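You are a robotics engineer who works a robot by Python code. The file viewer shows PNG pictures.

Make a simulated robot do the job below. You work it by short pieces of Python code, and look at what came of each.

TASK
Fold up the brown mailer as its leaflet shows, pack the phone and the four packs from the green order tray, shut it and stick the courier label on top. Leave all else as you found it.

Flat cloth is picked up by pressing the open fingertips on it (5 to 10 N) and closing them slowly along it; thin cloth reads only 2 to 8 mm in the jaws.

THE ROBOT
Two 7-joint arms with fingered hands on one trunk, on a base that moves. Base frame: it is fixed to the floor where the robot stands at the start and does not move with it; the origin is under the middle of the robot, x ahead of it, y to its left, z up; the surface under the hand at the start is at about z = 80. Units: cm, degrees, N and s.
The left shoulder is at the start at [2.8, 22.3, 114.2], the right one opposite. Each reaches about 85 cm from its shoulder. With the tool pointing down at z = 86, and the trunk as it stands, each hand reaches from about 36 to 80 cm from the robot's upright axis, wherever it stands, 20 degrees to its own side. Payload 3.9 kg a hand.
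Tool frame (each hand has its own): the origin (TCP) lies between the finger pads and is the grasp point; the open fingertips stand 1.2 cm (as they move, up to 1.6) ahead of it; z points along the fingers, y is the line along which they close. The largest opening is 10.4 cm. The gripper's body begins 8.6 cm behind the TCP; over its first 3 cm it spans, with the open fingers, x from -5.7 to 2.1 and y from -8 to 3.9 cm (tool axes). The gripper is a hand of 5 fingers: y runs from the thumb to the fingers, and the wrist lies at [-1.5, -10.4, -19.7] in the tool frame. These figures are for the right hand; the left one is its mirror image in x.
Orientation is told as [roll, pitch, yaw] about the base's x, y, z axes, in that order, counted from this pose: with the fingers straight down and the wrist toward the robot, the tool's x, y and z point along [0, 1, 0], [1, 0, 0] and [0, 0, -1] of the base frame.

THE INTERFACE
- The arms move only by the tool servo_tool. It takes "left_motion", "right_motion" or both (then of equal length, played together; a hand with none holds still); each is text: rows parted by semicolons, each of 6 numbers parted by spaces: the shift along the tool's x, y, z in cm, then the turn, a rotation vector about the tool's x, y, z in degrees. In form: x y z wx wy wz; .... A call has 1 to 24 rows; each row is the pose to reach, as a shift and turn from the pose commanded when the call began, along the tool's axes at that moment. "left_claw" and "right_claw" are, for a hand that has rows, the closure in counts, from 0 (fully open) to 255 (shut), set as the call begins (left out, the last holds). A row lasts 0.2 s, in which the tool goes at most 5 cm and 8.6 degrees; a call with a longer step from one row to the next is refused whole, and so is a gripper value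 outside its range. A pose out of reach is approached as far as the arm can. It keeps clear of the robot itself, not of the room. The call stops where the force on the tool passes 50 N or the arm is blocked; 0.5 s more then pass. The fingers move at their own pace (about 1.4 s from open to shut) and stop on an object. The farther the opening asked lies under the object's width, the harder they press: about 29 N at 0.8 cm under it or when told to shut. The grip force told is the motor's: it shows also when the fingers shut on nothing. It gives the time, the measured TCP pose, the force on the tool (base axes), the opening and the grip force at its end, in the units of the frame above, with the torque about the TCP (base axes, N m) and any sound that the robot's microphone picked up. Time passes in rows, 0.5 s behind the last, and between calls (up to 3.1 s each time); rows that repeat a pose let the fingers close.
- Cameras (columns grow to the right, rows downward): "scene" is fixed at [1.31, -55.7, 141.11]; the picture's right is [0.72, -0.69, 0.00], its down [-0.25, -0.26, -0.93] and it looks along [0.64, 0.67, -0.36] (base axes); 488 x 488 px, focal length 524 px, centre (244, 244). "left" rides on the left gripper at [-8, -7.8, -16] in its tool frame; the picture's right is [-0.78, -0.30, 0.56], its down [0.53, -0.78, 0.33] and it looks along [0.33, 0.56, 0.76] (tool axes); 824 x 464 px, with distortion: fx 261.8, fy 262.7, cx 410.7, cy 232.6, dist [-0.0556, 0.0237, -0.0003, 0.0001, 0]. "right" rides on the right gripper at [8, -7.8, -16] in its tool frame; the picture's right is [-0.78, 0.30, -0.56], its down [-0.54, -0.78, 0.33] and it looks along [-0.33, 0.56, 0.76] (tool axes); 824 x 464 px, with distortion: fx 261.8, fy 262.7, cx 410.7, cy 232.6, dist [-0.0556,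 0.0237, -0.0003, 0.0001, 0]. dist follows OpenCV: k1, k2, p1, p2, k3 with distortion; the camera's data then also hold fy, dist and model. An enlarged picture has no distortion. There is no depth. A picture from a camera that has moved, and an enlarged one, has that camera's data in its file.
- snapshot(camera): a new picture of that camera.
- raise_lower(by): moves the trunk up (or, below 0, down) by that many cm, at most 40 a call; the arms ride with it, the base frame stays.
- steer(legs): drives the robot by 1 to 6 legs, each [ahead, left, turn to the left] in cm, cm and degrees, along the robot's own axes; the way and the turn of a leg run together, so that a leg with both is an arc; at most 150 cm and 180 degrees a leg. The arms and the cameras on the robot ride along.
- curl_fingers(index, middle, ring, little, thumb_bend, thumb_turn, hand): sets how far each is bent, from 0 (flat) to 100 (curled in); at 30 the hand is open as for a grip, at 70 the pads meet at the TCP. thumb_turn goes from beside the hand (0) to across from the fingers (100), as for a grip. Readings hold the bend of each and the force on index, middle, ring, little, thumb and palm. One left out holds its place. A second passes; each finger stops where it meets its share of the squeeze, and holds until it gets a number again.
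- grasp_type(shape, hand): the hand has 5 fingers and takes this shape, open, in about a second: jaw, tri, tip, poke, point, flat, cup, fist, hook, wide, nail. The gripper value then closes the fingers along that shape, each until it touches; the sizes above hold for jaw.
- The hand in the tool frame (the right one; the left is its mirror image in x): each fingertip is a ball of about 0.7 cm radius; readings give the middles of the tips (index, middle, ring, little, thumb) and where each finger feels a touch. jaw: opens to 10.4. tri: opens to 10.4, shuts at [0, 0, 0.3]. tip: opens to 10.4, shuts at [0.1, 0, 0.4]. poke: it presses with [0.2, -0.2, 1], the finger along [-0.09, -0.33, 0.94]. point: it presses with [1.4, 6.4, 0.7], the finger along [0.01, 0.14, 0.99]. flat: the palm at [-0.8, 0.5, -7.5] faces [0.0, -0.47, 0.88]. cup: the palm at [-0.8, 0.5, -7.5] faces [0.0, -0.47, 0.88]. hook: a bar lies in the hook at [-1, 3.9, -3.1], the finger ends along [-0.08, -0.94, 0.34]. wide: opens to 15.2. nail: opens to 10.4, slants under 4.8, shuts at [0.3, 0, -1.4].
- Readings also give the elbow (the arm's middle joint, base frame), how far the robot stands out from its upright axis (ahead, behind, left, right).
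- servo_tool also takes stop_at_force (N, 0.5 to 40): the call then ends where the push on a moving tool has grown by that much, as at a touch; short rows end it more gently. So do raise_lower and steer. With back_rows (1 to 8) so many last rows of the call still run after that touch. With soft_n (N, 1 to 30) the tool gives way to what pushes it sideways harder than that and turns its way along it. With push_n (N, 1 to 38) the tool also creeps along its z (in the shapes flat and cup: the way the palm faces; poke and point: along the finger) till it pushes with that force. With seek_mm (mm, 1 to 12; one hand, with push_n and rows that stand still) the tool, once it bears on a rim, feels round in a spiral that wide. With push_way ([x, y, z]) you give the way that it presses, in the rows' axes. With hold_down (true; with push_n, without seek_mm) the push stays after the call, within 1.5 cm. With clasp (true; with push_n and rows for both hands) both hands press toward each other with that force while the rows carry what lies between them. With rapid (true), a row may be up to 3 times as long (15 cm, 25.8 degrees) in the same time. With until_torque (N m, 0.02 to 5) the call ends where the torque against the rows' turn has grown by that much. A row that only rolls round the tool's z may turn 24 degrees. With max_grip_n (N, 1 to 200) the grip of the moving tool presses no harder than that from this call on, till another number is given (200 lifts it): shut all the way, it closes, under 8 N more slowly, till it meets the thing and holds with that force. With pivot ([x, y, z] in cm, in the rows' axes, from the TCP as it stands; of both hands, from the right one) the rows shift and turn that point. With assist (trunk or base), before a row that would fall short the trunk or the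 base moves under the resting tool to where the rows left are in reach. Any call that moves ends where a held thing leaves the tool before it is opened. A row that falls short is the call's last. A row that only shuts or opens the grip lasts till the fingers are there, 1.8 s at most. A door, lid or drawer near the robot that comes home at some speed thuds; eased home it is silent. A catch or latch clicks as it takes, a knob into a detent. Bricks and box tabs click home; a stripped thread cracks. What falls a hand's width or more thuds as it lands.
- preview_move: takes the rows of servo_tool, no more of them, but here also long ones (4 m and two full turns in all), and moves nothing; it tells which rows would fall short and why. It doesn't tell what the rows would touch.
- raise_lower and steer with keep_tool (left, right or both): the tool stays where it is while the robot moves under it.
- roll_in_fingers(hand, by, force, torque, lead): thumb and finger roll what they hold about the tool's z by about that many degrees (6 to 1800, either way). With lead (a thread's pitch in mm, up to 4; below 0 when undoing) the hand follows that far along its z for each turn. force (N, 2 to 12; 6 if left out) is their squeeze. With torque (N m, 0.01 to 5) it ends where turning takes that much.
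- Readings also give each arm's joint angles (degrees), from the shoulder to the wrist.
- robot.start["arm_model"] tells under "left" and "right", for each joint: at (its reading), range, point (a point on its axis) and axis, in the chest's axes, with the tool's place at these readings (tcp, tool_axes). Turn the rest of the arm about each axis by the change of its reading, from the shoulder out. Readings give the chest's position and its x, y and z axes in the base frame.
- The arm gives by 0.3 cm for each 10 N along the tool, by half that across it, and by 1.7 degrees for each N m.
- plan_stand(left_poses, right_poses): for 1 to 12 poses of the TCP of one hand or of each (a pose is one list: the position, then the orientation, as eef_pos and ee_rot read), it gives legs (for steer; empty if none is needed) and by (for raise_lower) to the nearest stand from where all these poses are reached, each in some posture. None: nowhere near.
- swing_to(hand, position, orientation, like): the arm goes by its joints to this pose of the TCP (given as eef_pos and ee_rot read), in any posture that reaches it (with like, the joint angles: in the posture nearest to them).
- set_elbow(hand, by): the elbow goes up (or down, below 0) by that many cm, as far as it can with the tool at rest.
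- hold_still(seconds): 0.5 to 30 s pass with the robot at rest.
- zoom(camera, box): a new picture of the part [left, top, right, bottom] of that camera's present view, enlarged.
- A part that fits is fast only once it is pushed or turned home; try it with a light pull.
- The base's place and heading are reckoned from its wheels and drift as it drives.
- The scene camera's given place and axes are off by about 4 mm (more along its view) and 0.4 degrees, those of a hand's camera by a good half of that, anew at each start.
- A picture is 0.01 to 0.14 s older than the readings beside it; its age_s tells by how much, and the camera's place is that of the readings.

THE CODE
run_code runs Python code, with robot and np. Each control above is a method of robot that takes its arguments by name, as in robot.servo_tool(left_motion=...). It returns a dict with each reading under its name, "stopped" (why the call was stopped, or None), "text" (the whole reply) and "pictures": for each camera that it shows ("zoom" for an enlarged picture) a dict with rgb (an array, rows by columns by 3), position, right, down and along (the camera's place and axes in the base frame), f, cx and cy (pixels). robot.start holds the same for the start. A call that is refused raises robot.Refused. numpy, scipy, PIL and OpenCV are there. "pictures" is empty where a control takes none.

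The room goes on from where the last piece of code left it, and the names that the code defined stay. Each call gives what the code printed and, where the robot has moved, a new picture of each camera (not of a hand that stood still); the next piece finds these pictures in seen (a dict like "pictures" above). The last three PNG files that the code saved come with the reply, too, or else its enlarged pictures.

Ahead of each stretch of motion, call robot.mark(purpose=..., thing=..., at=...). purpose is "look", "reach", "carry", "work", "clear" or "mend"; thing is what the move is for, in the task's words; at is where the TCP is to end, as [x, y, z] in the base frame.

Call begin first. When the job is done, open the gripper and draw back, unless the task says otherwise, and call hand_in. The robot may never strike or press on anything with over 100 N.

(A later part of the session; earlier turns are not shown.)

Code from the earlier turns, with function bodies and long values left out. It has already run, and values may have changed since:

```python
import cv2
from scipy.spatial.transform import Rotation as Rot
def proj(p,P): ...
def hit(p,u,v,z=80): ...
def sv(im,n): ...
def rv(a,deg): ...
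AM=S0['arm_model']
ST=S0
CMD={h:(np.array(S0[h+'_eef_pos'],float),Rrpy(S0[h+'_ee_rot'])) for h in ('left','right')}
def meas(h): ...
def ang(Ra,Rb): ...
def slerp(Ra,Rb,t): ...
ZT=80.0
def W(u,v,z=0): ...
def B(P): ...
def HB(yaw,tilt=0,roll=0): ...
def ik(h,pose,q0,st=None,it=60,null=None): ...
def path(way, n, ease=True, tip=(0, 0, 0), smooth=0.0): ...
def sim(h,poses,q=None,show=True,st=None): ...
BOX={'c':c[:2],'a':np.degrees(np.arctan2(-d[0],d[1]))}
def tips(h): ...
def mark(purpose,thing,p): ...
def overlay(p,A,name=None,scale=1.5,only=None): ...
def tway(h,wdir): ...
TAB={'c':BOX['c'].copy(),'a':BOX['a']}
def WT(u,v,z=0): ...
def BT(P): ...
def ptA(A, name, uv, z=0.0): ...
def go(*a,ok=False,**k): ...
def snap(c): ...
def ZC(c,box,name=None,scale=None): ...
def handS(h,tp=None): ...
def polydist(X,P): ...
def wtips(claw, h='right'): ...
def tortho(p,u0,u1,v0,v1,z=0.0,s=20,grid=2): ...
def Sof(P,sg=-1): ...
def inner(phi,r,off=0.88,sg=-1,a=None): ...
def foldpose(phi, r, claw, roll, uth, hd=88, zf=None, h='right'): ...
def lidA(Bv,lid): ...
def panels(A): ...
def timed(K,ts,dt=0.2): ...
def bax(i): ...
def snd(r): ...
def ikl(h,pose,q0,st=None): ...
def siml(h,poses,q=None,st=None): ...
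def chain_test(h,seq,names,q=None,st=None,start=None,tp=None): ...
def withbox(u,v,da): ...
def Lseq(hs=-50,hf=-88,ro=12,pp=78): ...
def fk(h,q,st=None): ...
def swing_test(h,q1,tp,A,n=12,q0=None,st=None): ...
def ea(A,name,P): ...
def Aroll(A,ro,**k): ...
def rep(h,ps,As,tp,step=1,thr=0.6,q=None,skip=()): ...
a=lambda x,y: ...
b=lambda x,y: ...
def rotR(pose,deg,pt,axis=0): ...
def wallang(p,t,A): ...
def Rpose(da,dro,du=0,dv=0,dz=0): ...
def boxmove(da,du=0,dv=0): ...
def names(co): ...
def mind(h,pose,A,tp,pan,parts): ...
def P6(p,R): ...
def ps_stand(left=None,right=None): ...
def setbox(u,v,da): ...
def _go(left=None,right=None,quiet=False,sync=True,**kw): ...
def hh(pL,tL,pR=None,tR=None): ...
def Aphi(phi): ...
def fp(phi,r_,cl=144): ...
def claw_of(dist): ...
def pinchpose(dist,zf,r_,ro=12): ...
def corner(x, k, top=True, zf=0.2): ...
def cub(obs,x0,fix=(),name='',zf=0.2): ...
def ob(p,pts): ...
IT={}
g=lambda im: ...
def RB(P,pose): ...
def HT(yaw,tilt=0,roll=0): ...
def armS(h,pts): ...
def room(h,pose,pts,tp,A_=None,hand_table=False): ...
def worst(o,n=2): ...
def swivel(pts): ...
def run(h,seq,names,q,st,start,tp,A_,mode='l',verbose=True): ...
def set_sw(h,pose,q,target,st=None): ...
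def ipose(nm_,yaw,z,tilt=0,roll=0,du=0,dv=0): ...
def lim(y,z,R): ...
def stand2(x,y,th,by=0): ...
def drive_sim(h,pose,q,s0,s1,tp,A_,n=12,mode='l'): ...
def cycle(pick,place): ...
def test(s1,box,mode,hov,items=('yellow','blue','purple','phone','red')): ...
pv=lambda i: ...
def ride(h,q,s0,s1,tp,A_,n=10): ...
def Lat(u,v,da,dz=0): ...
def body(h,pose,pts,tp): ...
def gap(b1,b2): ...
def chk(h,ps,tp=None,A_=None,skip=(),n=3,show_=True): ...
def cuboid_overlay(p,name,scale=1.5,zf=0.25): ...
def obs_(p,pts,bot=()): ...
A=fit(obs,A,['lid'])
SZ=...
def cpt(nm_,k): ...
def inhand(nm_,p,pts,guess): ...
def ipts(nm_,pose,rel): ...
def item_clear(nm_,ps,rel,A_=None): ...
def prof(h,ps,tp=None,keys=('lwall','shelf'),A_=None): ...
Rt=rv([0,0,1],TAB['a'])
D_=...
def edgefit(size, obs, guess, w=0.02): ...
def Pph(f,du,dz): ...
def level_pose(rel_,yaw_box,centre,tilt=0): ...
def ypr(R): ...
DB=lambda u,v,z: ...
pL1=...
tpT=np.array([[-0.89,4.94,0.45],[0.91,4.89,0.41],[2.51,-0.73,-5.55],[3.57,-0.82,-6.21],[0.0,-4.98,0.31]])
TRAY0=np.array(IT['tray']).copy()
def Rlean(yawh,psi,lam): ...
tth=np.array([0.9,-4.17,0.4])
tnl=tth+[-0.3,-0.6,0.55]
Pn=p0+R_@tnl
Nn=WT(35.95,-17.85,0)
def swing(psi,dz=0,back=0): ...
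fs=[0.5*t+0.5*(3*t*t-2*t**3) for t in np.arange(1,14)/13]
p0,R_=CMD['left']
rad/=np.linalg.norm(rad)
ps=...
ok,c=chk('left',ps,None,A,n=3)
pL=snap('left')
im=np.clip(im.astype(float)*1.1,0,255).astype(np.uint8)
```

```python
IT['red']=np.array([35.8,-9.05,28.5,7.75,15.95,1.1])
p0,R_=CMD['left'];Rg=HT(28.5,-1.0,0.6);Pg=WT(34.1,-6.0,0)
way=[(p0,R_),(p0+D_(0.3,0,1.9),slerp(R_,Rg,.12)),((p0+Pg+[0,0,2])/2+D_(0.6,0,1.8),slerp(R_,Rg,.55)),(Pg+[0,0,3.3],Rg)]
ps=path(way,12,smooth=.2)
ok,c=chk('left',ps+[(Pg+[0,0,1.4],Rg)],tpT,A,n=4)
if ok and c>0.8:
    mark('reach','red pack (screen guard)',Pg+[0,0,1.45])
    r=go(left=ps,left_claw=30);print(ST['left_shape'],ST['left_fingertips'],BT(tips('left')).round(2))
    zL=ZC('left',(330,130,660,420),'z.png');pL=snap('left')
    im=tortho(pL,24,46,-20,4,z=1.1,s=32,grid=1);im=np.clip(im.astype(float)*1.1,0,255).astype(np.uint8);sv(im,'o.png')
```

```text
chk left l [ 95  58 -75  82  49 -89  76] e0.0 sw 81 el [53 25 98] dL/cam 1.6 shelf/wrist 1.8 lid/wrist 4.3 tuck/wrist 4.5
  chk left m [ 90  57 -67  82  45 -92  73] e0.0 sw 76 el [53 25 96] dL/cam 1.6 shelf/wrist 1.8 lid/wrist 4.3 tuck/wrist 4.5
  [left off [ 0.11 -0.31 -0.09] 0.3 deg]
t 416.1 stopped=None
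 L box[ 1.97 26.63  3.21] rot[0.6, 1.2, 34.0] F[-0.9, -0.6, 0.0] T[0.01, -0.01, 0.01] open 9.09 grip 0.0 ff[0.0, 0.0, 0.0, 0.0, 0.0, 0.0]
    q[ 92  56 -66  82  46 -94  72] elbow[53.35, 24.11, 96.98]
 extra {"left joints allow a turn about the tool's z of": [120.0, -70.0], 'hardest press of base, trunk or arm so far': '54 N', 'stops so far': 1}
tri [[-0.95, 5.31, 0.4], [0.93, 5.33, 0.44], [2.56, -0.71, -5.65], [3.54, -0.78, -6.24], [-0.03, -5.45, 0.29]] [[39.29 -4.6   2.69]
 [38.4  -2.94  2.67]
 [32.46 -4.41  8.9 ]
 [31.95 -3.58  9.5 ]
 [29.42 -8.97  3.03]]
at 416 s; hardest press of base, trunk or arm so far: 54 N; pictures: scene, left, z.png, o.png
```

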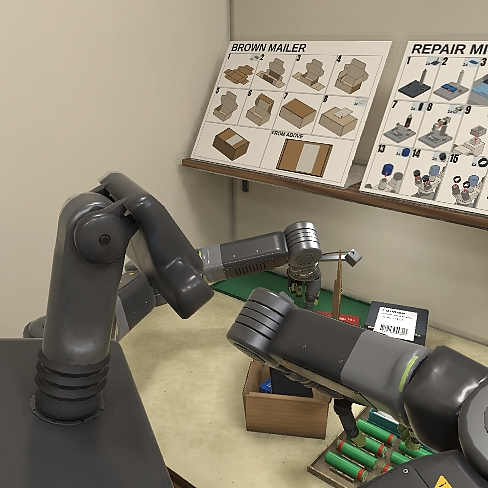

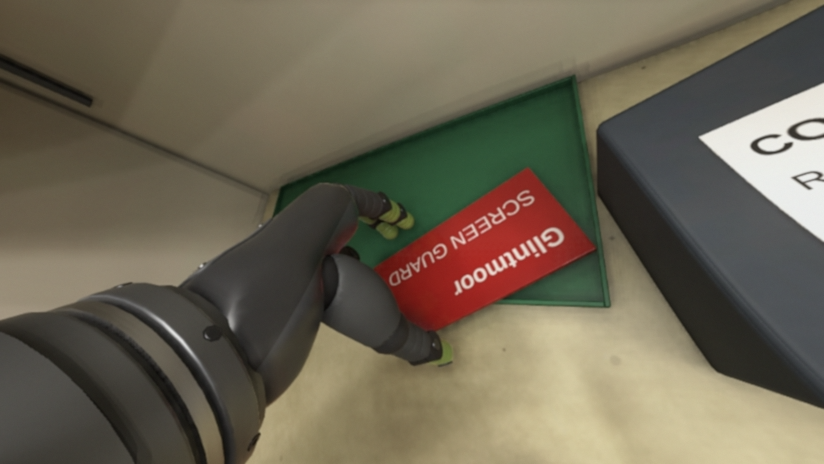

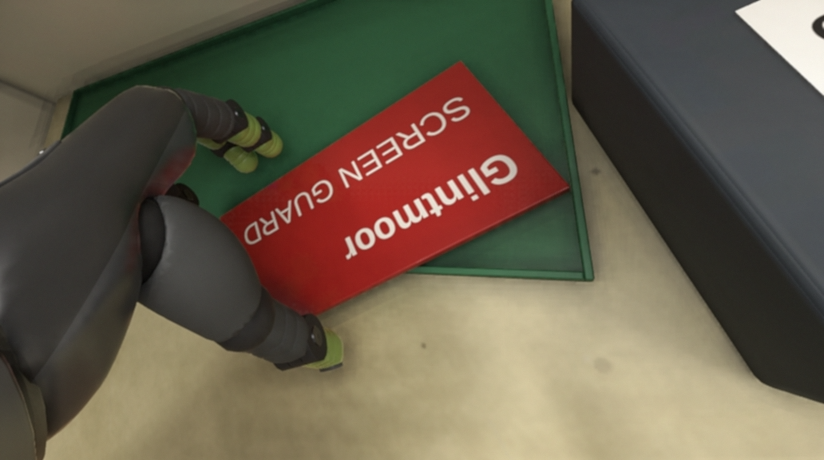

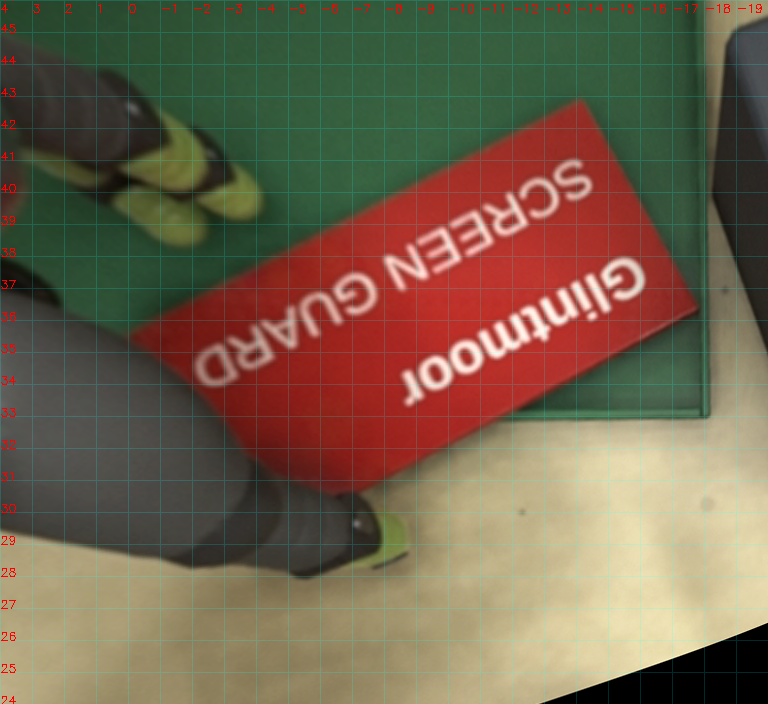

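```python
IT['red']=np.array([36.0,-8.9,28.2,7.75,15.95,1.1])
off=(meas('left')[0]-CMD['left'][0])*[1,1,0];Rg=HT(28.2,-1.0,0.6);Pg=WT(36.0-0.473*3.6,-8.9+0.881*3.6,0)-off*0.7
r=go(left=[(Pg+[0,0,z],Rg) for z in (2.7,2.2,1.85,1.6,1.45,1.3,1.15,1.0)],left_claw=40,stop_at_force=3);t=BT(tips('left'));print(t.round(2))
if t[:2,2].max()<1.3:
    p0,R_=CMD['left']
    r=go(left=[(p0+[0,0,-0.12],R_)]*7,left_claw=255,max_grip_n=9,ok=True);print(ST['left_fingertips'],BT(tips('left')).round(2))
    tf=np.array(ST['left_fingertips']);gapw=min(tf[0,1],tf[1,1])-tf[4,1];print('gap',gapw)
zL=ZC('left',(330,130,660,420),'z.png')
```

```text
[left resynced; off by [ 0.25 -0.19  0.59]]
t 418.3 stopped=stopped in row 8 (left hand): the force on the tool changed by as much as was asked; the commanded pose now lies on the row's line, as far along as the tool got
 L box[ 1.61 27.18  1.59] rot[0.6, 1.0, 33.6] F[0.3, 0.0, 0.3] T[0.03, 0.01, -0.03] open 8.79 grip 0.1 ff[0.0, 0.4, 0.1, 0.1, 0.0, 0.1]
    q[ 90  57 -66  82  46 -92  73] elbow[53.37, 24.7, 96.16]
 extra {'left_touch': [None, [0.87, 5.18, 1.23], None, None, None], "left joints allow a turn about the tool's z of": [120.0, -70.0], 'hardest press of base, trunk or arm so far': '54 N', 'stops so far': 1, 'stopped in row 8 (left hand)': "the force on the tool changed by as much as was asked; the commanded pose now lies on the row's line, as far along as the tool got"}
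[[39.34 -4.05  1.05]
 [38.5  -2.45  1.12]
 [32.75 -3.81  7.28]
 [32.23 -2.98  7.88]
 [29.89 -8.27  1.38]]
  [left off [-0.17 -0.02  0.09] 0.0 deg]
t 420.1 stopped=None
 L box[ 1.53 27.03  1.56] rot[0.6, 1.0, 33.6] F[1.2, 1.4, 4.0] T[0.15, -0.12, -0.04] open 7.50 grip 8.7 ff[1.8, 4.5, 0.1, 0.1, 2.9, 0.1]
    q[ 90  57 -66  82  46 -92  73] elbow[53.37, 24.7, 96.16]
 extra {'left_mean force': [1.3, 0.95, 3.35], 'left_touch': [[-0.89, 3.87, 0.38], [0.9, 4.35, 0.98], None, None, [-0.06, -3.9, 0.3]], 'right_mean force': [0.07, 0.08, 0.03], "left joints allow a turn about the tool's z of": [120.0, -70.0], 'hardest press of base, trunk or arm so far': '54 N', 'stops so far': 1}
[[-0.89, 4.48, 0.46], [0.82, 4.49, 0.41], [2.56, -0.71, -5.65], [3.62, -0.75, -6.34], [0.02, -4.48, 0.28]] [[38.66 -4.38  1.01]
 [37.85 -2.87  1.08]
 [32.58 -3.82  7.25]
 [32.05 -2.9   7.95]
 [30.34 -7.84  1.36]]
gap 8.96
at 420 s; hardest press of base, trunk or arm so far: 54 N; pictures: scene, left, z.png
```

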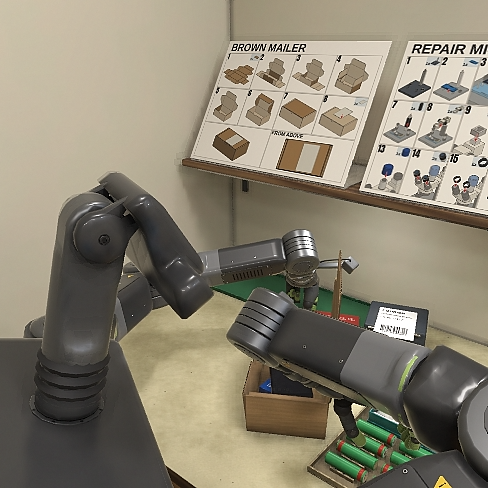

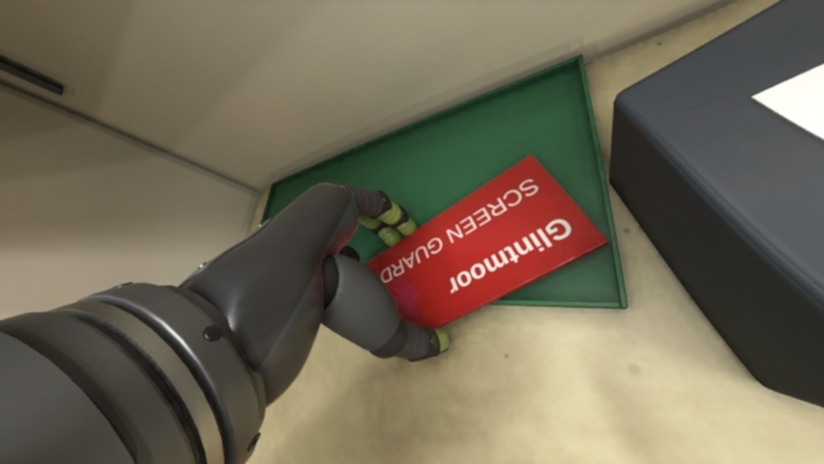

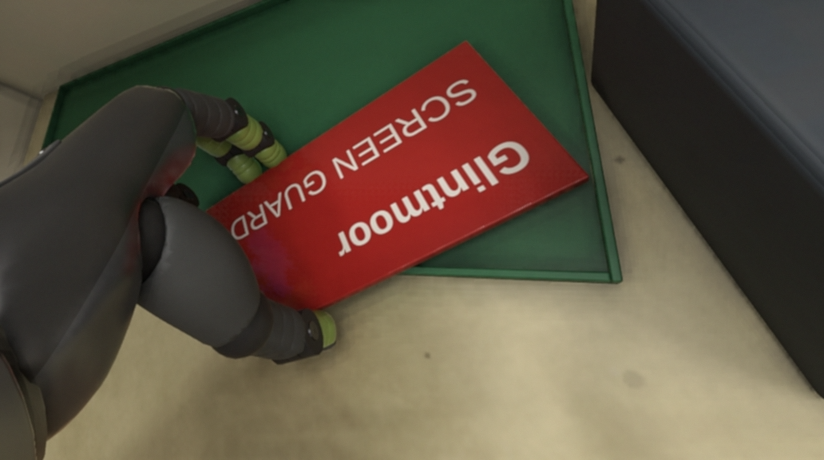

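```python
p0,R_=CMD['left']
mark('carry','red pack (screen guard)',W(-0.3,3.5,5.0))
r=go(left=[(p0+[0,0,0.1],R_),(p0+[0,0,0.15],R_),(p0+[0,0,0.5],R_),(p0+D_(0,0.1,1.1),R_),(p0+D_(0,0.3,1.8),R_)],ok=True);print(ST['left_fingertips'],BT(tips('left')).round(2))
zL=ZC('left',(330,130,660,420),'z.png')
```

```text
[left off [ 0.07 -0.04 -0.09] 0.4 deg]
t 422.1 stopped=None
 L box[ 1.42 27.36  3.18] rot[0.5, 1.4, 33.6] F[-0.2, -0.3, -0.8] T[0.05, 0.02, -0.02] open 7.38 grip 9.5 ff[3.9, 4.1, 0.0, 0.2, 8.0, 0.0]
    q[ 91  57 -65  81  46 -93  71] elbow[53.23, 24.37, 96.69]
 extra {'left_touch': [[-0.9, 3.88, 0.35], [0.85, 3.91, 0.43], None, None, [-0.05, -3.96, 0.23]], "left joints allow a turn about the tool's z of": [120.0, -70.0], 'hardest press of base, trunk or arm so far': '54 N', 'stops so far': 1}
[[-0.88, 4.41, 0.39], [0.79, 4.42, 0.48], [2.52, -0.55, -6.49], [3.71, -0.54, -7.04], [0.02, -4.48, 0.28]] [[38.82 -4.15  2.67]
 [38.04 -2.67  2.6 ]
 [33.02 -3.48  9.7 ]
 [32.48 -2.43 10.26]
 [30.58 -7.58  3.01]]
at 422 s; hardest press of base, trunk or arm so far: 54 N; pictures: scene, left, z.png
```

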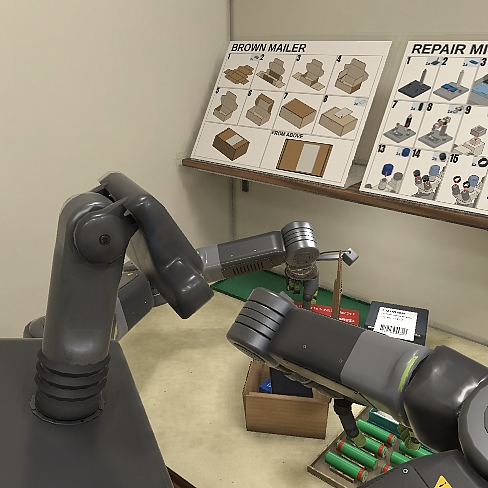

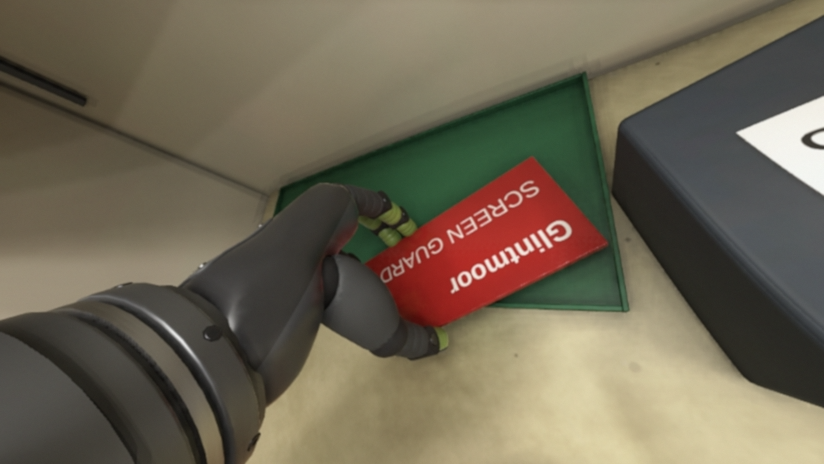

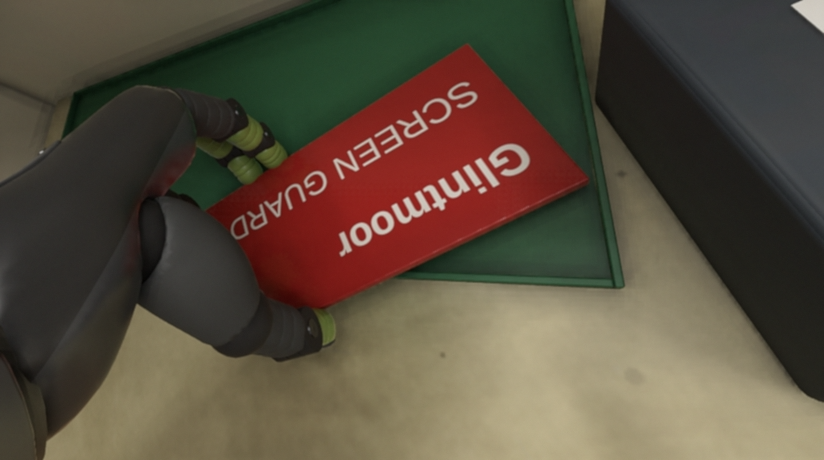

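```python
obsR=[(zL,('FR','NR'),(475,51),1),(zL,('FR','NR'),(583,171),1),(zL,('FR','FL'),(460,47),1),(zL,('FR','FL'),(295,151),1),(zL,('FR','FL'),(212,206),1),(zL,('NR','NL'),(578,182),1),(zL,('NR','NL'),(340,297),1),(zL,('NL','FL'),(207,211),.5)]
Rr0=rv([0,0,1],TAB['a']+28.2);Rr0=rv(Rt[:,1],3.9)@Rr0
cR,RR=edgefit(SZ['red'],obsR,(WT(36.1,-8.7,2.6),Rr0),w=0.08)
m=meas('left');relR=(m[1].T@(cR-m[0]),m[1].T@RR);print(relR[0].round(2),np.degrees(Rot.from_matrix(relR[1]@np.array([[0,1,0],[1,0,0],[0,0,-1.]]).T).as_rotvec()).round(1))
# phone pose in the box from the earlier picture
Fc=np.array([B(hit(pL1,*a(*uv),ZT+4.3)) for uv in [(803,343),(833,476),(600,494)]]);print(Fc.round(2))
```

```text
centre [36.16 -8.79  2.34] rot(TAB) [ 1.8  3.9 27.7] res [ 0.   -0.   -0.02  0.05 -0.03  0.   -0.01  0.01]
[-3.7  -0.13  0.81] [1.9 2.2 0.6]
[[ 4.37 -6.24  4.3 ]
 [-2.67 -7.47  4.3 ]
 [-5.    5.57  4.3 ]]
at 422 s; hardest press of base, trunk or arm so far: 54 N; pictures: none, as the robot has not moved
```

```python
c0=CMD['left'];tpO=tpT.copy();tpO[:2,1]=5.0;tpO[4,1]=-5.05
def evalpath(ps,tp=None,rel_=None,nm_=None,n=5):
    out=[]
    for O in (siml('left',ps),sim('left',ps,show=False)):
        o={}
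        for p,x in zip(ps,O):
            for kk,v in room('left',p,x[2],tp,A).items(): o[kk]=min(o.get(kk,99),v)
        out.append(o);print('   ',O[-1][0].round(),'e%.1f'%max(x[1] for x in O),swivel(O[-1][2]),worst(o,n))
    if rel_ is not None: print('    item',item_clear(nm_,ps,rel_))
    return O
for dl,u_ in ((4,0.0),(10,0.4),(14,0.6)):
    Pp,Rp=level_pose(relR,-90+dl+90,W(u_,-0.2,4.5));y_=ypr(Rp);print(dl,u_,y_,B(Pp).round(2))
    way=[c0,(WT(31.5,-2.5,5.0),HT(18,0,0)),(WT(24.5,-3.0,9.3),HT(0,0,0)),(W(-4.2,11.5,10.0),HB(36,y_[1],y_[2])),(W(-1.2,4.5,9.8),HB(y_[0]+6,y_[1],y_[2])),(Pp+[0,0,3.0],Rp)]
    pp=path(way,24,smooth=.5)
    O=evalpath(pp+[(Pp+[0,0,1.5],Rp),(Pp+[0,0,0.2],Rp)],None,relR,'red')
    print('    open:',worst(room('left',(Pp+[0,0,0.3],Rp),O[-1][2],tpO,A),4))
prof('left',pp[4:18])
```

```text
4 0.0 [ 4.5  1.9 -2.2] [-0.2   3.53  5.17]
    [ 85.  78. -60. 122.  84. -64.  17.] e0.0 80 lid/middleP 0.5 B/middleM 0.6 F/thumbM 0.8 F/thumb 1.0 IL/middle 1.4
    [ 85.  78. -60. 122.  84. -64.  17.] e0.0 80 lid/middleP 0.5 B/middleM 0.6 F/thumbM 0.8 F/thumb 1.0 IL/middle 1.4
    item dL 0.3 lid 0.4 IL 0.5 SL 0.6
    open: B/middleM 0.1 lid/middleM 0.2 F/thumbM 0.6 IL/littleP 2.7
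10 0.4 [10.5  1.9 -2.2] [-0.18  3.49  5.17]
    [ 85.  78. -60. 124.  79. -66.  26.] e0.0 80 lid/middleP 0.7 B/middleM 0.7 F/thumbM 0.8 F/thumb 1.1 SL/middle 1.4
    [ 85.  78. -60. 124.  79. -66.  26.] e0.0 80 lid/middleP 0.7 B/middleM 0.7 F/thumbM 0.8 F/thumb 1.1 SL/middle 1.4
    item dL 0.4 lid 0.4 SL 0.5 IL 0.8
    open: B/middleM 0.3 lid/middleM 0.3 F/thumbM 0.6 IL/littleP 2.6
14 0.6 [14.5  1.9 -2.2] [-0.24  3.44  5.17]
    [ 86.  77. -60. 125.  76. -67.  32.] e0.0 80 F/thumbM 0.8 lid/middleP 0.9 B/middleM 0.9 F/thumb 1.1 IL/middle 1.4
    [ 86.  77. -60. 125.  76. -67.  32.] e0.0 80 F/thumbM 0.8 lid/middleP 0.9 B/middleM 0.9 F/thumb 1.1 IL/middle 1.4
    item B 0.1 lid 0.1 dL 0.3 IL 0.5
    open: B/middleM 0.5 lid/middleM 0.5 F/thumbM 0.7 IL/littleP 2.6
[30.9 -2.7  5.4]  | sw 76 lwall/elbow 7.2 shelf/wrist 5.1 | sw 76 lwall/elbow 7.2 shelf/wrist 5.1
[29.8 -2.6  6.1]  | sw 76 lwall/elbow 6.2 shelf/wrist 5.8 | sw 76 lwall/elbow 6.2 shelf/wrist 5.8
[28.5 -2.7  6.8]  | sw 76 lwall/elbow 5.4 shelf/wrist 6.6 | sw 76 lwall/elbow 5.4 shelf/wrist 6.6
[27.1 -2.8  7.7]  | sw 76 lwall/elbow 4.5 shelf/wrist 7.6 | sw 76 lwall/elbow 4.5 shelf/wrist 7.6
[25.8 -2.9  8.5]  | sw 76 lwall/elbow 3.7 shelf/wrist 8.6 | sw 76 lwall/elbow 3.7 shelf/wrist 8.6
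[24.5 -3.4  9.1]  | sw 76 lwall/elbow 3.1 shelf/wrist 9.7 | sw 76 lwall/elbow 3.1 shelf/wrist 9.7
[23.3 -4.1  9.4]  | sw 76 lwall/elbow 2.7 shelf/wrist 10.7 | sw 76 lwall/elbow 2.7 shelf/wrist 10.7
[22.2 -5.   9.5]  | sw 76 lwall/elbow 2.4 shelf/wrist 11.7 | sw 76 lwall/elbow 2.4 shelf/wrist 11.7
[21.2 -6.   9.7]  | sw 77 lwall/elbow 2.1 shelf/palm 12.5 | sw 77 lwall/elbow 2.1 shelf/palm 12.5
[20.1 -6.9  9.8]  | sw 77 lwall/elbow 1.9 shelf/palm 12.9 | sw 77 lwall/elbow 1.9 shelf/palm 12.9
[19.1 -7.9  9.9]  | sw 77 lwall/elbow 1.7 shelf/palm 13.3 | sw 77 lwall/elbow 1.7 shelf/palm 13.3
[18.1 -8.9  9.9]  | sw 77 lwall/elbow 1.6 shelf/palm 13.7 | sw 77 lwall/elbow 1.6 shelf/palm 13.7
[ 17.1 -10.2  10. ]  | sw 77 lwall/elbow 1.8 shelf/palm 14.1 | sw 77 lwall/elbow 1.8 shelf/palm 14.1
[ 16.1 -11.5   9.9]  | sw 77 lwall/elbow 2.2 shelf/palm 14.6 | sw 77 lwall/elbow 2.2 shelf/palm 14.6
at 422 s; hardest press of base, trunk or arm so far: 54 N; pictures: none, as the robot has not moved
```

```python
dl,u_=6,0.0
Pp,Rp=level_pose(relR,dl,W(u_,-0.2,4.5));y_=ypr(Rp);print(B(Pp),y_)
PN={k:Q for k,Q in panels(A).items() if k in('lid','tuck','dL','SL','F','B','SR')}
Gr=np.array([[x*3.875,y*7.975,-0.18] for x in (-1,0,1) for y in np.linspace(-1,1,7) if abs(x)==1 or abs(y)==1])
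def mkway(x):
    return [c0,(WT(x[0],x[1],x[2]),HT(x[3],0,0)),(WT(x[4],x[5],x[6]),HT(x[7],1,-1)),(W(x[8],x[9],10.6),HB(x[10],y_[1],y_[2])),(W(x[11],x[12],10.3),HB(x[13],y_[1],y_[2])),(Pp+DB(-0.15,0,3.2),Rp)]
def score(x,v=False):
    pp=path(mkway(x),22,smooth=.5);O=sim('left',pp,show=False);mn={}
    for i,(p,o) in enumerate(zip(pp,O)):
        if i>=len(pp)-3: continue
        for kk,vv in room('left',p,o[2],None,A).items(): mn[kk]=min(mn.get(kk,99),vv)
        X=B((p[0]+p[1]@relR[0])+Gr@(p[1]@relR[1]).T)
        for k,Q in PN.items(): mn['item/'+k]=min(mn.get('item/'+k,99),float(polydist(X,Q-[0,0,.07]).min()-.13))
    L=sum(np.linalg.norm(p[0]-q[0]) for p,q in zip([c0]+pp,pp));st=max(ang(p[1],q[1]) for p,q in zip([c0]+pp,pp))
    if v: print(worst(mn,7),L,st)
    return sum(max(0,1.7-vv)**2 for vv in mn.values())+0.01*L+max(0,st-8)+5*max(o[1] for o in O)
import time
x=np.array([31.5,-1.5,5.2,14,24.5,-2.0,9.8,-4,-4.5,11.5,30,-1.6,4.8,11.]);sg=np.array([.7,.7,.4,3,.7,.7,.3,3,.5,.7,3,.3,.5,2])
rng=np.random.default_rng(0);best=score(x,True);t_=time.time();n=0
while time.time()-t_<40:
    y=x+sg*rng.normal(size=len(x))*(rng.random(len(x))<.35);s=score(y);n+=1
    if s<best: best,x=s,y
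print(n,x.round(1),best);score(x,True);xR=x
```

```text
[-0.32545509  3.51743928  5.17238695] [ 6.5  1.9 -2.2]
item/SL 0.9 lwall/elbow 1.2 item/dL 1.4 item/lid 1.5 F/thumb 1.9 SL/middle 2.0 IL/middle 2.0 32.10862368836443 4.590999923170542
130 [31.3  0.3  3.8 13.7 25.1 -1.3 10.5 -4.1 -4.4 17.5 27.  -1.9  5.   5.7] 0.35428272958928436
lwall/elbow 1.6 item/dL 1.8 F/thumb 1.8 item/SL 1.9 SL/middle 1.9 IL/middle 1.9 dL/cam 2.0 34.74486566131006 4.953155107063867
at 422 s; hardest press of base, trunk or arm so far: 54 N; pictures: none, as the robot has not moved
```

```python
xR[2]=4.6
pp=path(mkway(xR),22,smooth=.5);score(xR,True)
ok,c=chk('left',pp,None,A,n=5)
if ok and c>0.6:
    mark('carry','red pack (screen guard)',Pp)
    r=go(left=pp)
    pL=snap('left');im=overlay(pL,A,None,1.5)
    P=ipts('red',meas('left'),relR);print(B(P).round(2));uv=proj(pL,P[:4]);cv2.polylines(im,[np.round((uv+.5)*1.5-.5).astype(np.int32)],True,(255,0,255),1,cv2.LINE_AA);sv(im,'l.png')
```

```text
lwall/elbow 1.6 item/dL 1.8 F/thumb 1.8 item/SL 1.9 SL/middle 1.9 IL/middle 1.9 SL/thumb 2.1 34.40823936557341 4.953155107063867
  chk left l [ 89  77 -58 121  86 -69  19] e0.0 sw 77 el [46 33 99] lid/middleP 1.0 F/thumb 1.2 lwall/elbow 1.6 B/index 1.9 SL/middle 1.9
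  chk left m [ 89  77 -58 121  86 -69  19] e0.0 sw 77 el [46 33 99] lid/middleP 1.0 F/thumb 1.2 lwall/elbow 1.6 B/index 1.9 SL/middle 1.9
  [left off [0.06 0.04 0.07] 0.7 deg]
t 427.0 stopped=None
 L box[-0.48  3.59  8.44] rot[-2.9, -2.1, -47.2] F[0.1, 0.4, 0.0] T[0.0, 0.01, 0.02] open 7.38 grip 8.6 ff[3.9, 4.1, 0.0, 0.1, 8.1, 0.0]
    q[ 90  78 -59 122  87 -68  19] elbow[45.43, 33.2, 98.92]
 extra {'left_touch': [[-0.86, 3.95, 0.35], [0.83, 3.91, 0.27], None, None, [0.05, -3.83, 0.27]], "left joints allow a turn about the tool's z of": [190.0, -150.0], 'hardest press of base, trunk or arm so far': '54 N', 'stops so far': 1}
[[ 2.88  8.2   7.92]
 [ 4.52 -7.67  8.1 ]
 [-3.18 -8.47  8.08]
 [-4.83  7.4   7.89]
 [ 2.88  8.19  7.55]
 [ 4.53 -7.67  7.73]
 [-3.18 -8.47  7.71]
 [-4.83  7.39  7.52]]
at 427 s; hardest press of base, trunk or arm so far: 54 N; pictures: scene, left, l.png
```

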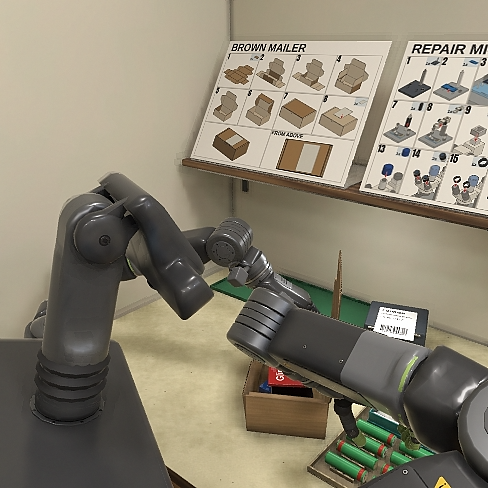

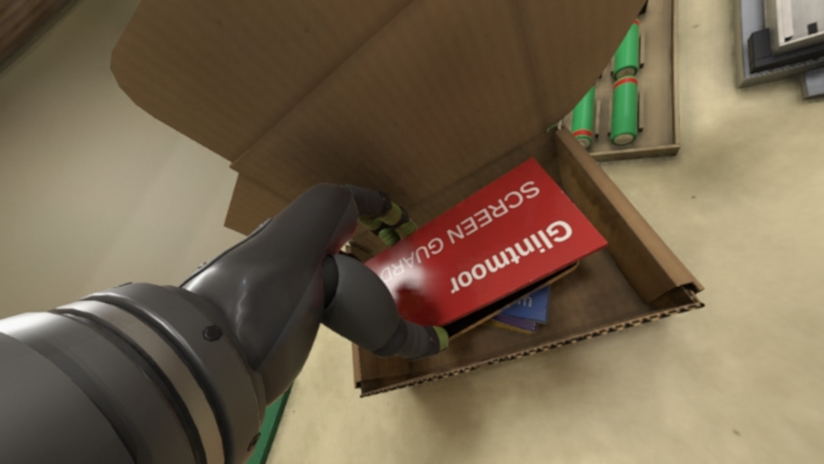

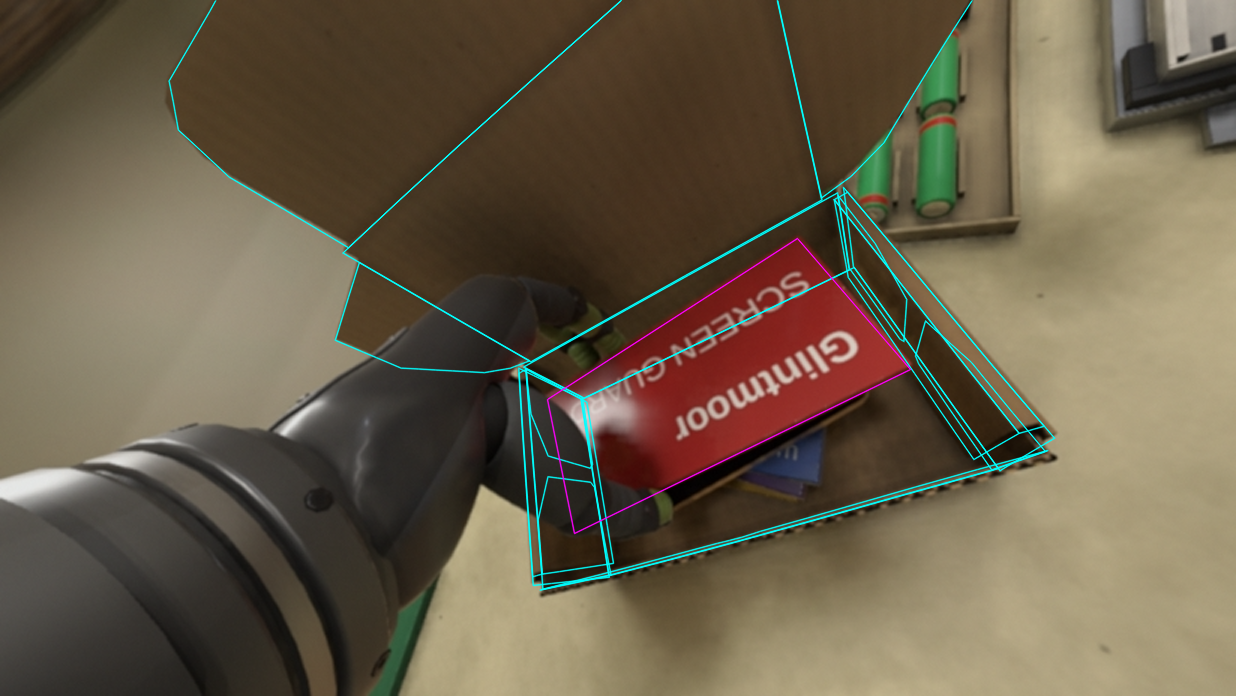

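```python
Pq=Pp+DB(-0.1,0.1,0);zq=B(Pq)[2]
r=go(left=[(Pq+[0,0,z-zq],Rp) for z in (7.6,6.8,6.2,5.85,5.6,5.45)],stop_at_force=1.5)
P=ipts('red',meas('left'),relR);print(B(P).round(2),B(tips('left')).round(2))
zL=ZC('left',(320,150,660,410),'z.png');zS=ZC('scene',(235,345,345,440),'zs.png')
```

```text
[left off [-0.01 -0.14 -0.04] 0.6 deg]
t 428.8 stopped=None
 L box[-0.32  3.53  5.41] rot[-2.8, -2.1, -47.0] F[0.2, -0.5, 0.5] T[0.03, 0.04, -0.01] open 7.36 grip 9.3 ff[3.8, 4.0, 0.1, 0.0, 8.5, 0.0]
    q[ 86  79 -60 123  84 -64  20] elbow[45.26, 33.37, 98.48]
 extra {'left_touch': [[-0.88, 3.83, 0.45], [0.78, 3.85, 0.37], None, None, [0.0, -3.85, 0.45]], "left joints allow a turn about the tool's z of": [190.0, -160.0], 'hardest press of base, trunk or arm so far': '54 N', 'stops so far': 1}
[[ 3.01  8.15  4.89]
 [ 4.72 -7.71  5.05]
 [-2.99 -8.54  5.03]
 [-4.69  7.32  4.87]
 [ 3.01  8.15  4.52]
 [ 4.72 -7.71  4.68]
 [-2.99 -8.54  4.66]
 [-4.69  7.32  4.5 ]] [[ 4.17  3.16  5.23]
 [ 3.99  4.81  5.05]
 [-1.43  6.25 11.74]
 [-1.59  7.46 12.24]
 [-4.76  3.01  4.97]]
at 429 s; hardest press of base, trunk or arm so far: 54 N; pictures: scene, left, z.png, zs.png
```

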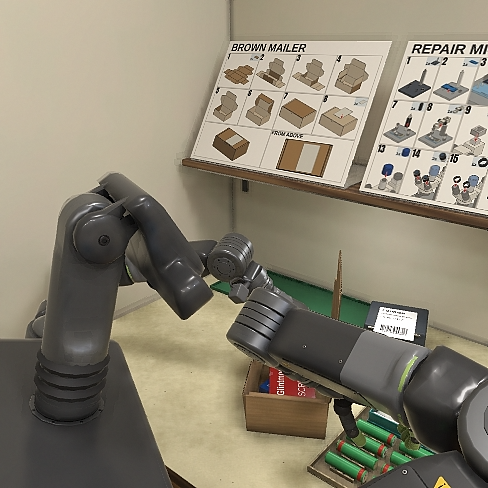

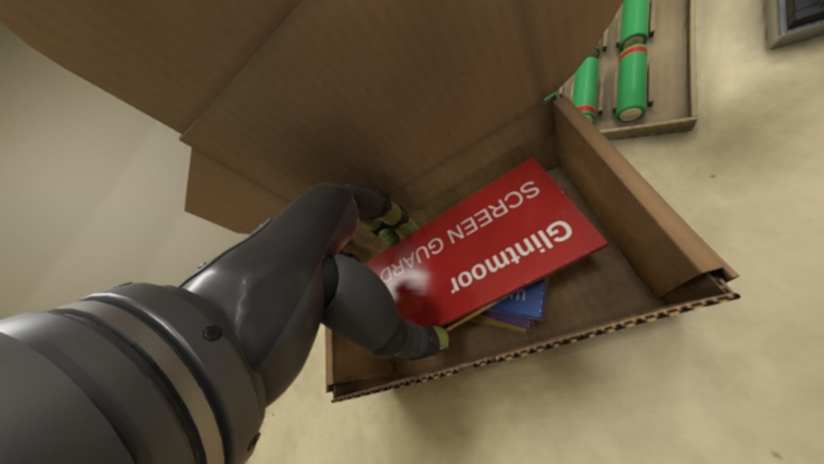

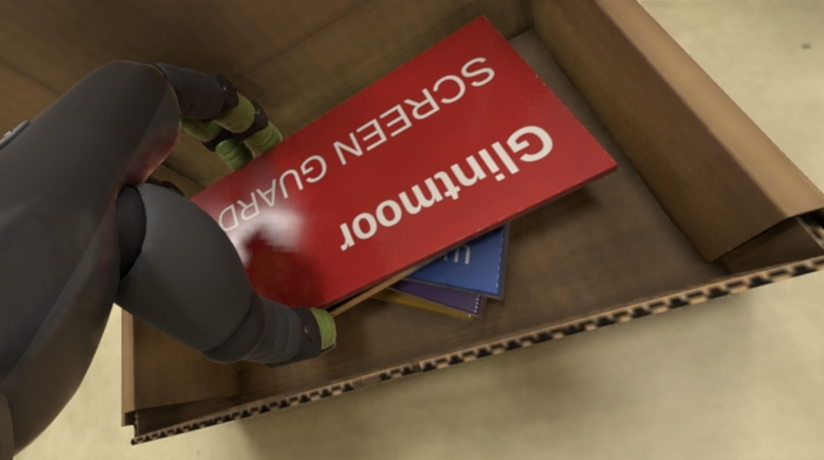

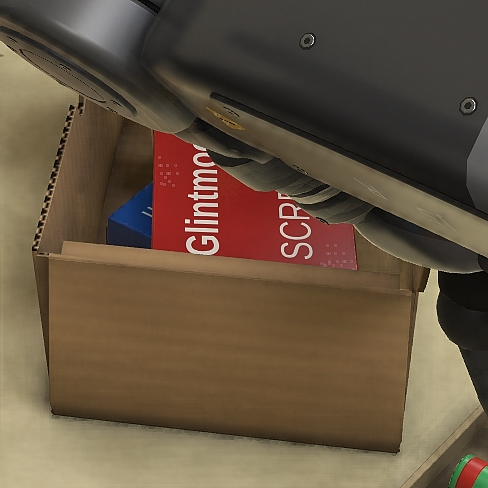

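```python
A['tuck']=0;A['dL']=0;A['dR']=0
def Aof(al,be,ga=0): return {**A,'lid':90-al+(90-A['B']),'dL':be,'dR':be,'tuck':ga}
NOM=[(0,91,5.3),(10,76,5.2),(20,66,5.05),(30,61,4.9),(45,61,4.75),(60,65,4.55),(75,69,4.35),(87,71,4.2),(93,69,4.1),(93,60,4.1),(93,50,4.1)]
def ballc(sd,be,al,d,s=6.8,rr=0.85):
    Ai=Aof(al,be);nm='dL' if sd>0 else 'dR';P=ptA(Ai,nm,(13.55+s,sd*(9.72+d)),0);n=ptA(Ai,nm,(13.55+s,sd*(9.72+d)),1)-P
    return P-n*rr,n   # n: from the ball toward the flap
for x in NOM: print(x,ballc(1,*x)[0].round(1),ballc(1,*x)[1].round(2))
class Poly:
    def __init__(s,P):
        n=np.cross(P[1]-P[0],P[2]-P[1]);s.n=n/np.linalg.norm(n);s.e1=(P[1]-P[0])/np.linalg.norm(P[1]-P[0]);s.e2=np.cross(s.n,s.e1);s.o=P[0]
        s.Q=np.c_[(P-P[0])@s.e1,(P-P[0])@s.e2];s.E=np.roll(s.Q,-1,0)-s.Q;s.L2=(s.E**2).sum(1)
    def d(s,X):
        Y=np.c_[(X-s.o)@s.e1,(X-s.o)@s.e2];h=(X-s.o)@s.n;D=Y[:,None]-s.Q[None];t=np.clip((D*s.E).sum(2)/s.L2,0,1)
        de=np.linalg.norm(D-t[...,None]*s.E,axis=2).min(1);cr=s.E[None,:,0]*D[...,1]-s.E[None,:,1]*D[...,0]
        ins=(cr>=0).all(1)|(cr<=0).all(1);return np.hypot(np.where(ins,0,de),h)-0.13
def polys(Ai):
    P=panels(Ai);out={k:Poly(P[k]) for k in('lid','tuck','dL','dR','B','SL','SR')};out['F']=Poly(P['F'][[0,1,5,6]]);return out
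PO=[polys(Aof(al,be)) for be,al,d in NOM]
Rb=lambda: rv([0,0,1],BOX['a'])
def tptri(y,h):
    t=np.array([[0.88,y,0.38],[-0.9,y,0.4],[-2.52,-0.7,-5.6],[-3.6,-0.8,-6.2],[0,-y-0.05,0.25]])
    if h=='left': t[:,0]*=-1
    return t
NAILS={'thumb':np.array([[0.4,-0.7,0.55],[-0.4,-0.7,0.55],[0.4,-0.72,-0.3],[-0.4,-0.72,-0.3]]),'jaw':np.array([[0.5,0.13,0.82],[-0.5,0.13,0.82],[0.5,0.72,0.2],[-0.5,0.72,0.2]]),'wide':np.array([[0.45,0.55,0.68],[-0.45,0.55,0.68],[0.45,0.8,-0.1],[-0.45,0.8,-0.1]])}
def flapcost(h,x,tp,fi,nail,q0,v=False,HS=None):
    sd=1 if h=='left' else -1;nm,P,r=HS;own=np.array([n==('index','middle','ring','little','thumb')[fi] for n in nm]);fl='dL' if sd>0 else 'dR'
    cost=0;mn={};poses=[];nl=0
    for i,(N,po) in enumerate(zip(NOM,PO)):
        f=i/(len(NOM)-1);R=HB(*(x[:3]+x[3:6]*f));c,n=ballc(sd,*N);pw=W(*c)-R@tp[fi];poses.append((pw,R));X=B(pw+P@R.T)
        for k,Q in po.items():
            d=Q.d(X)-r
            if k==fl: d=np.where(own,d+1.0,d)
            elif own.any(): d=np.where(own,d+0.4,d)
            j=d.argmin();mn[k+'/'+nm[j]]=min(mn.get(k+'/'+nm[j],9),d[j])
        nl=max(nl,(NAILS[nail]@(R.T@Rb()@n)).max())
    cost+=sum(max(0,0.95-d)**2 for d in mn.values())*3+20*max(0,nl-0.55)**2+1e-5*(x[3:6]**2).sum()
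    q=np.array(q0,float);rg=np.array(AM[h]['range']);o={};em=0;jm=99
    for i in (0,3,7,10):
        q,e,pts=ik(h,poses[i],q,it=25);em=max(em,e);jm=min(jm,np.minimum(q-rg[:,0],rg[:,1]-q)[[0,1,2,3,4,6]].min(),2*np.minimum(q-rg[:,0],rg[:,1]-q)[5])
        for k,vv in room(h,poses[i],pts,tp).items(): o[k]=min(o.get(k,99),vv)
        ch=np.array(ST['chest position']);ax=np.array(ST['chest axes']);w=ax@(pts[5]-ch);o['chest']=min(o.get('chest',99),np.hypot(max(w[0]-24,0),max(abs(w[1])-22,0))+min(0,max(w[0]-24,abs(w[1])-22)))
        if i==0: qs=q.copy()
    cost+=sum(max(0,1.6-d)**2 for d in o.values())+5*em+0.01*max(0,8-jm)**2
    if v: print(h,x.round(0),'cost %.2f'%cost,'|',worst(mn,4),'| nail %.2f'%nl,'|',worst(o,3),'e%.1f'%em,qs.round(),q.round())
    return cost,poses
def search(h,tp,fi,nail,x0,q0,T=8,seed=0):
    rng=np.random.default_rng(seed);HS=handS(h,tp);x=np.array(x0,float);best=flapcost(h,x,tp,fi,nail,q0,HS=HS)[0];t_=time.time();n=0
    while time.time()-t_<T:
        y=x+rng.normal(size=6)*rng.choice([3,8,18])*(rng.random(6)<.5);c=flapcost(h,y,tp,fi,nail,q0,HS=HS)[0];n+=1
        if c<best: best,x=c,y
    flapcost(h,x,tp,fi,nail,q0,True,HS);return x,best
qL=np.array(ST['left_joint angles']);qR=np.array(ST['right_joint angles'])
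t_=time.time();print(flapcost('left',np.array([30,0,-55,0,0,0.]),tptri(5.95,'left'),0,'jaw',qL,True,handS('left',tptri(5.95,'left')))[0],time.time()-t_)
```

```text
(0, 91, 5.3) [ 7.5 15.  14.1] [-1.    0.    0.02]
(10, 76, 5.2) [ 4.8 15.  13.9] [-0.96 -0.17 -0.24]
(20, 66, 5.05) [ 2.9 14.8 13.1] [-0.86 -0.34 -0.38]
(30, 61, 4.9) [ 1.8 14.4 12.4] [-0.76 -0.5  -0.42]
(45, 61, 4.75) [ 0.8 13.7 11.9] [-0.62 -0.71 -0.34]
(60, 65, 4.55) [ 0.5 12.7 12. ] [-0.45 -0.87 -0.21]
(75, 69, 4.35) [ 0.4 11.7 12.2] [-0.24 -0.97 -0.09]
(87, 71, 4.2) [ 0.4 10.8 12.4] [-0.05 -1.   -0.02]
(93, 69, 4.1) [ 0.3 10.4 12.2] [ 0.05 -1.    0.02]
(93, 60, 4.1) [-0.4 10.4 11.1] [ 0.05 -1.    0.03]
(93, 50, 4.1) [-1.  10.4  9.8] [ 0.04 -1.    0.03]
left [ 30.   0. -55.   0.   0.   0.] cost 27.19 | dL/middle -0.7 SL/middle 0.3 F/ringM 2.1 lid/index 3.7 | nail 0.79 | lwall/elbow -2.5 printer/middle 3.7 shelf/wrist 5.4 e0.0 [ 81.  79. -56.  89. 132. -56.  15.] [ 72.  99. -63. 106. 150. -45.  -3.]
27.190824742887877 0.16347408294677734
at 429 s; hardest press of base, trunk or arm so far: 54 N; pictures: none, as the robot has not moved
```

```python
import functools
_handS=handS
@functools.lru_cache(200)
def _hs(h,key): return _handS(h,np.array(key).reshape(5,3))
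def handS(h,tp=None):
    tp=np.array(ST[h+'_fingertips'] if tp is None else tp,float);return _hs(h,tuple(tp.round(3).ravel()))
BC={sd:[ballc(sd,*N) for N in NOM] for sd in(1,-1)}
def geo(h,R0_,R1_,tp,fi,nail,idx=(0,2,4,7,8,10),early=None):
    sd=1 if h=='left' else -1;nm,P,r=handS(h,tp);own=np.array([n==('index','middle','ring','little','thumb')[fi] for n in nm]);fl='dL' if sd>0 else 'dR';m=9;nl=0;Q0=Rb().T;w=''
    for i in idx:
        R=Q0@(R0_ if R1_ is None else slerp(R0_,R1_,i/10));c,n=BC[sd][i];nl=max(nl,(NAILS[nail]@(R.T@n)).max())
        if early is not None and nl>0.66: return -9,nl,''
        X=c+(P-tp[fi])@R.T
        for k,Q in PO[i].items():
            d=Q.d(X)-r+own*(1.0 if k==fl else 0.4);j=d.argmin()
            if d[j]<m: m=d[j];w='%s/%s@%d'%(k,nm[j],i)
        if early is not None and m<early: break
    return m,nl,w
def armq(h,R0_,R1_,tp,fi,q0):
    sd=1 if h=='left' else -1;q=np.array(q0,float);rg=np.array(AM[h]['range']);o={};em=0;qs=[]
    for i in (0,3,10):
        R=R0_ if R1_ is None else slerp(R0_,R1_,i/10);p=(W(*BC[sd][i][0])-R@tp[fi],R)
        q,e,pts=ik(h,p,q,it=40);em=max(em,e);qs.append(q.round().astype(int))
        for k,vv in room(h,p,pts,tp).items(): o[k]=min(o.get(k,99),vv)
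    return em,o,qs
def tptip(y,h):
    t=np.array([[0.3,y,0.38],[-1.1,-0.7,-5.2],[-2.52,-0.7,-5.6],[-3.6,-0.8,-6.2],[0,-y-0.05,0.25]])
    if h=='left': t[:,0]*=-1
    return t
rng=np.random.default_rng(1);CAND={}
opts={'L tip idx':('left',tptip(5.9,'left'),0,'jaw'),'L tri idx':('left',tptri(5.9,'left'),0,'jaw'),'L tri mid':('left',tptri(5.9,'left'),1,'jaw'),'L wide idx':('left',wtips(0,'left'),0,'wide'),'L thumb':('left',tptri(5.9,'left'),4,'thumb')}
for k,(h,tp,fi,nail) in opts.items():
    out=[];t_=time.time()
    while time.time()-t_<7:
        x=np.array([rng.uniform(-120,200),rng.uniform(-50,70),rng.uniform(-100,100)]);m,nl,w=geo(h,HB(*x),None,tp,fi,nail,early=0.3)
        if m>0.3: out.append((x,m,nl,w))
    CAND[k]=out;res=[]
    for x,m,nl,w in out[:60]:
        em,o,qs=armq(h,HB(*x),None,tp,fi,qL);res.append((min(o.values())-5*em,x,m,nl,w,em,worst(o,2),qs))
    res.sort(key=lambda z:-z[0]);print(k,len(out))
    for z in res[:4]: print('   ',z[1].round(0),'m %.1f nl %.2f'%z[2:4],z[4],'e%.1f'%z[5],z[6],z[7][0],z[7][2])
```

```text
L tip idx 0
L tri idx 0
L tri mid 0
L wide idx 0
L thumb 0
at 429 s; hardest press of base, trunk or arm so far: 54 N; pictures: none, as the robot has not moved
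```

```python
from collections import Counter
for k,(h,tp,fi,nail) in opts.items():
    out=[];t_=time.time()
    while time.time()-t_<6:
        x=np.array([rng.uniform(-120,200),rng.uniform(-50,70),rng.uniform(-100,100)]);R=Rb().T@HB(*x)
        if max((NAILS[nail]@(R.T@BC[1][i][1])).max() for i in(0,4,10))>0.75: continue
        m,nl,w=geo(h,HB(*x),None,tp,fi,nail);out.append((m,nl,w,x))
    out.sort(key=lambda z:-z[0]);print(k,len(out))
    for z in out[:5]: print('   ',z[3].round(0),'m %.2f nl %.2f'%z[:2],z[2])
```

```text
L tip idx 670
    [ 26. -28. -16.] m 0.07 nl 0.75 dL/indexM@0
    [ 18. -23. -13.] m -0.01 nl 0.72 dL/indexM@0
    [  8.  18. -93.] m -0.18 nl 0.72 dL/indexM@2
    [ 36.  -7. -92.] m -0.24 nl 0.69 dL/indexM@2
    [ 44. -15. -91.] m -0.26 nl 0.68 dL/indexM@2
L tri idx 635
    [-24.  59. -76.] m -0.39 nl 0.73 dL/indexM@2
    [ 45. -21. -13.] m -0.39 nl 0.60 dL/indexM@0
    [-19. -13.   3.] m -0.45 nl 0.71 dL/indexP@10
    [ -7.  -6. -11.] m -0.52 nl 0.73 dL/indexM@0
    [ 29. -16. -20.] m -0.52 nl 0.71 dL/indexM@0
L tri mid 705
    [ 84. -32. -30.] m -0.24 nl 0.59 dL/index@10
    [ 84. -49. -31.] m -0.24 nl 0.74 dL/index@10
    [ 80. -37. -45.] m -0.30 nl 0.58 dL/index@10
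    [ 79. -46. -49.] m -0.30 nl 0.68 dL/index@10
    [ 79. -42. -48.] m -0.31 nl 0.65 dL/index@10
L wide idx 752
    [-15. -26. -17.] m 0.20 nl 0.72 dL/indexM@10
    [  9. -42. -10.] m 0.04 nl 0.66 dL/middle@0
    [  8. -31. -18.] m 0.01 nl 0.68 dL/middle@0
    [ -0. -40.  -7.] m -0.00 nl 0.68 dL/indexM@10
    [ 11. -49. -11.] m -0.01 nl 0.72 dL/middle@0
L thumb 635
    [148. -18.  94.] m 0.46 nl 0.74 dL/thumbM@0
    [171.  -0.  89.] m 0.37 nl 0.69 dL/thumbM@0
    [189.  18.  80.] m 0.34 nl 0.74 dL/thumbM@0
    [184.  10.  78.] m 0.27 nl 0.73 dL/thumbM@0
    [144. -30.  72.] m 0.26 nl 0.75 dL/thumbM@0
at 429 s; hardest press of base, trunk or arm so far: 54 N; pictures: none, as the robot has not moved
```

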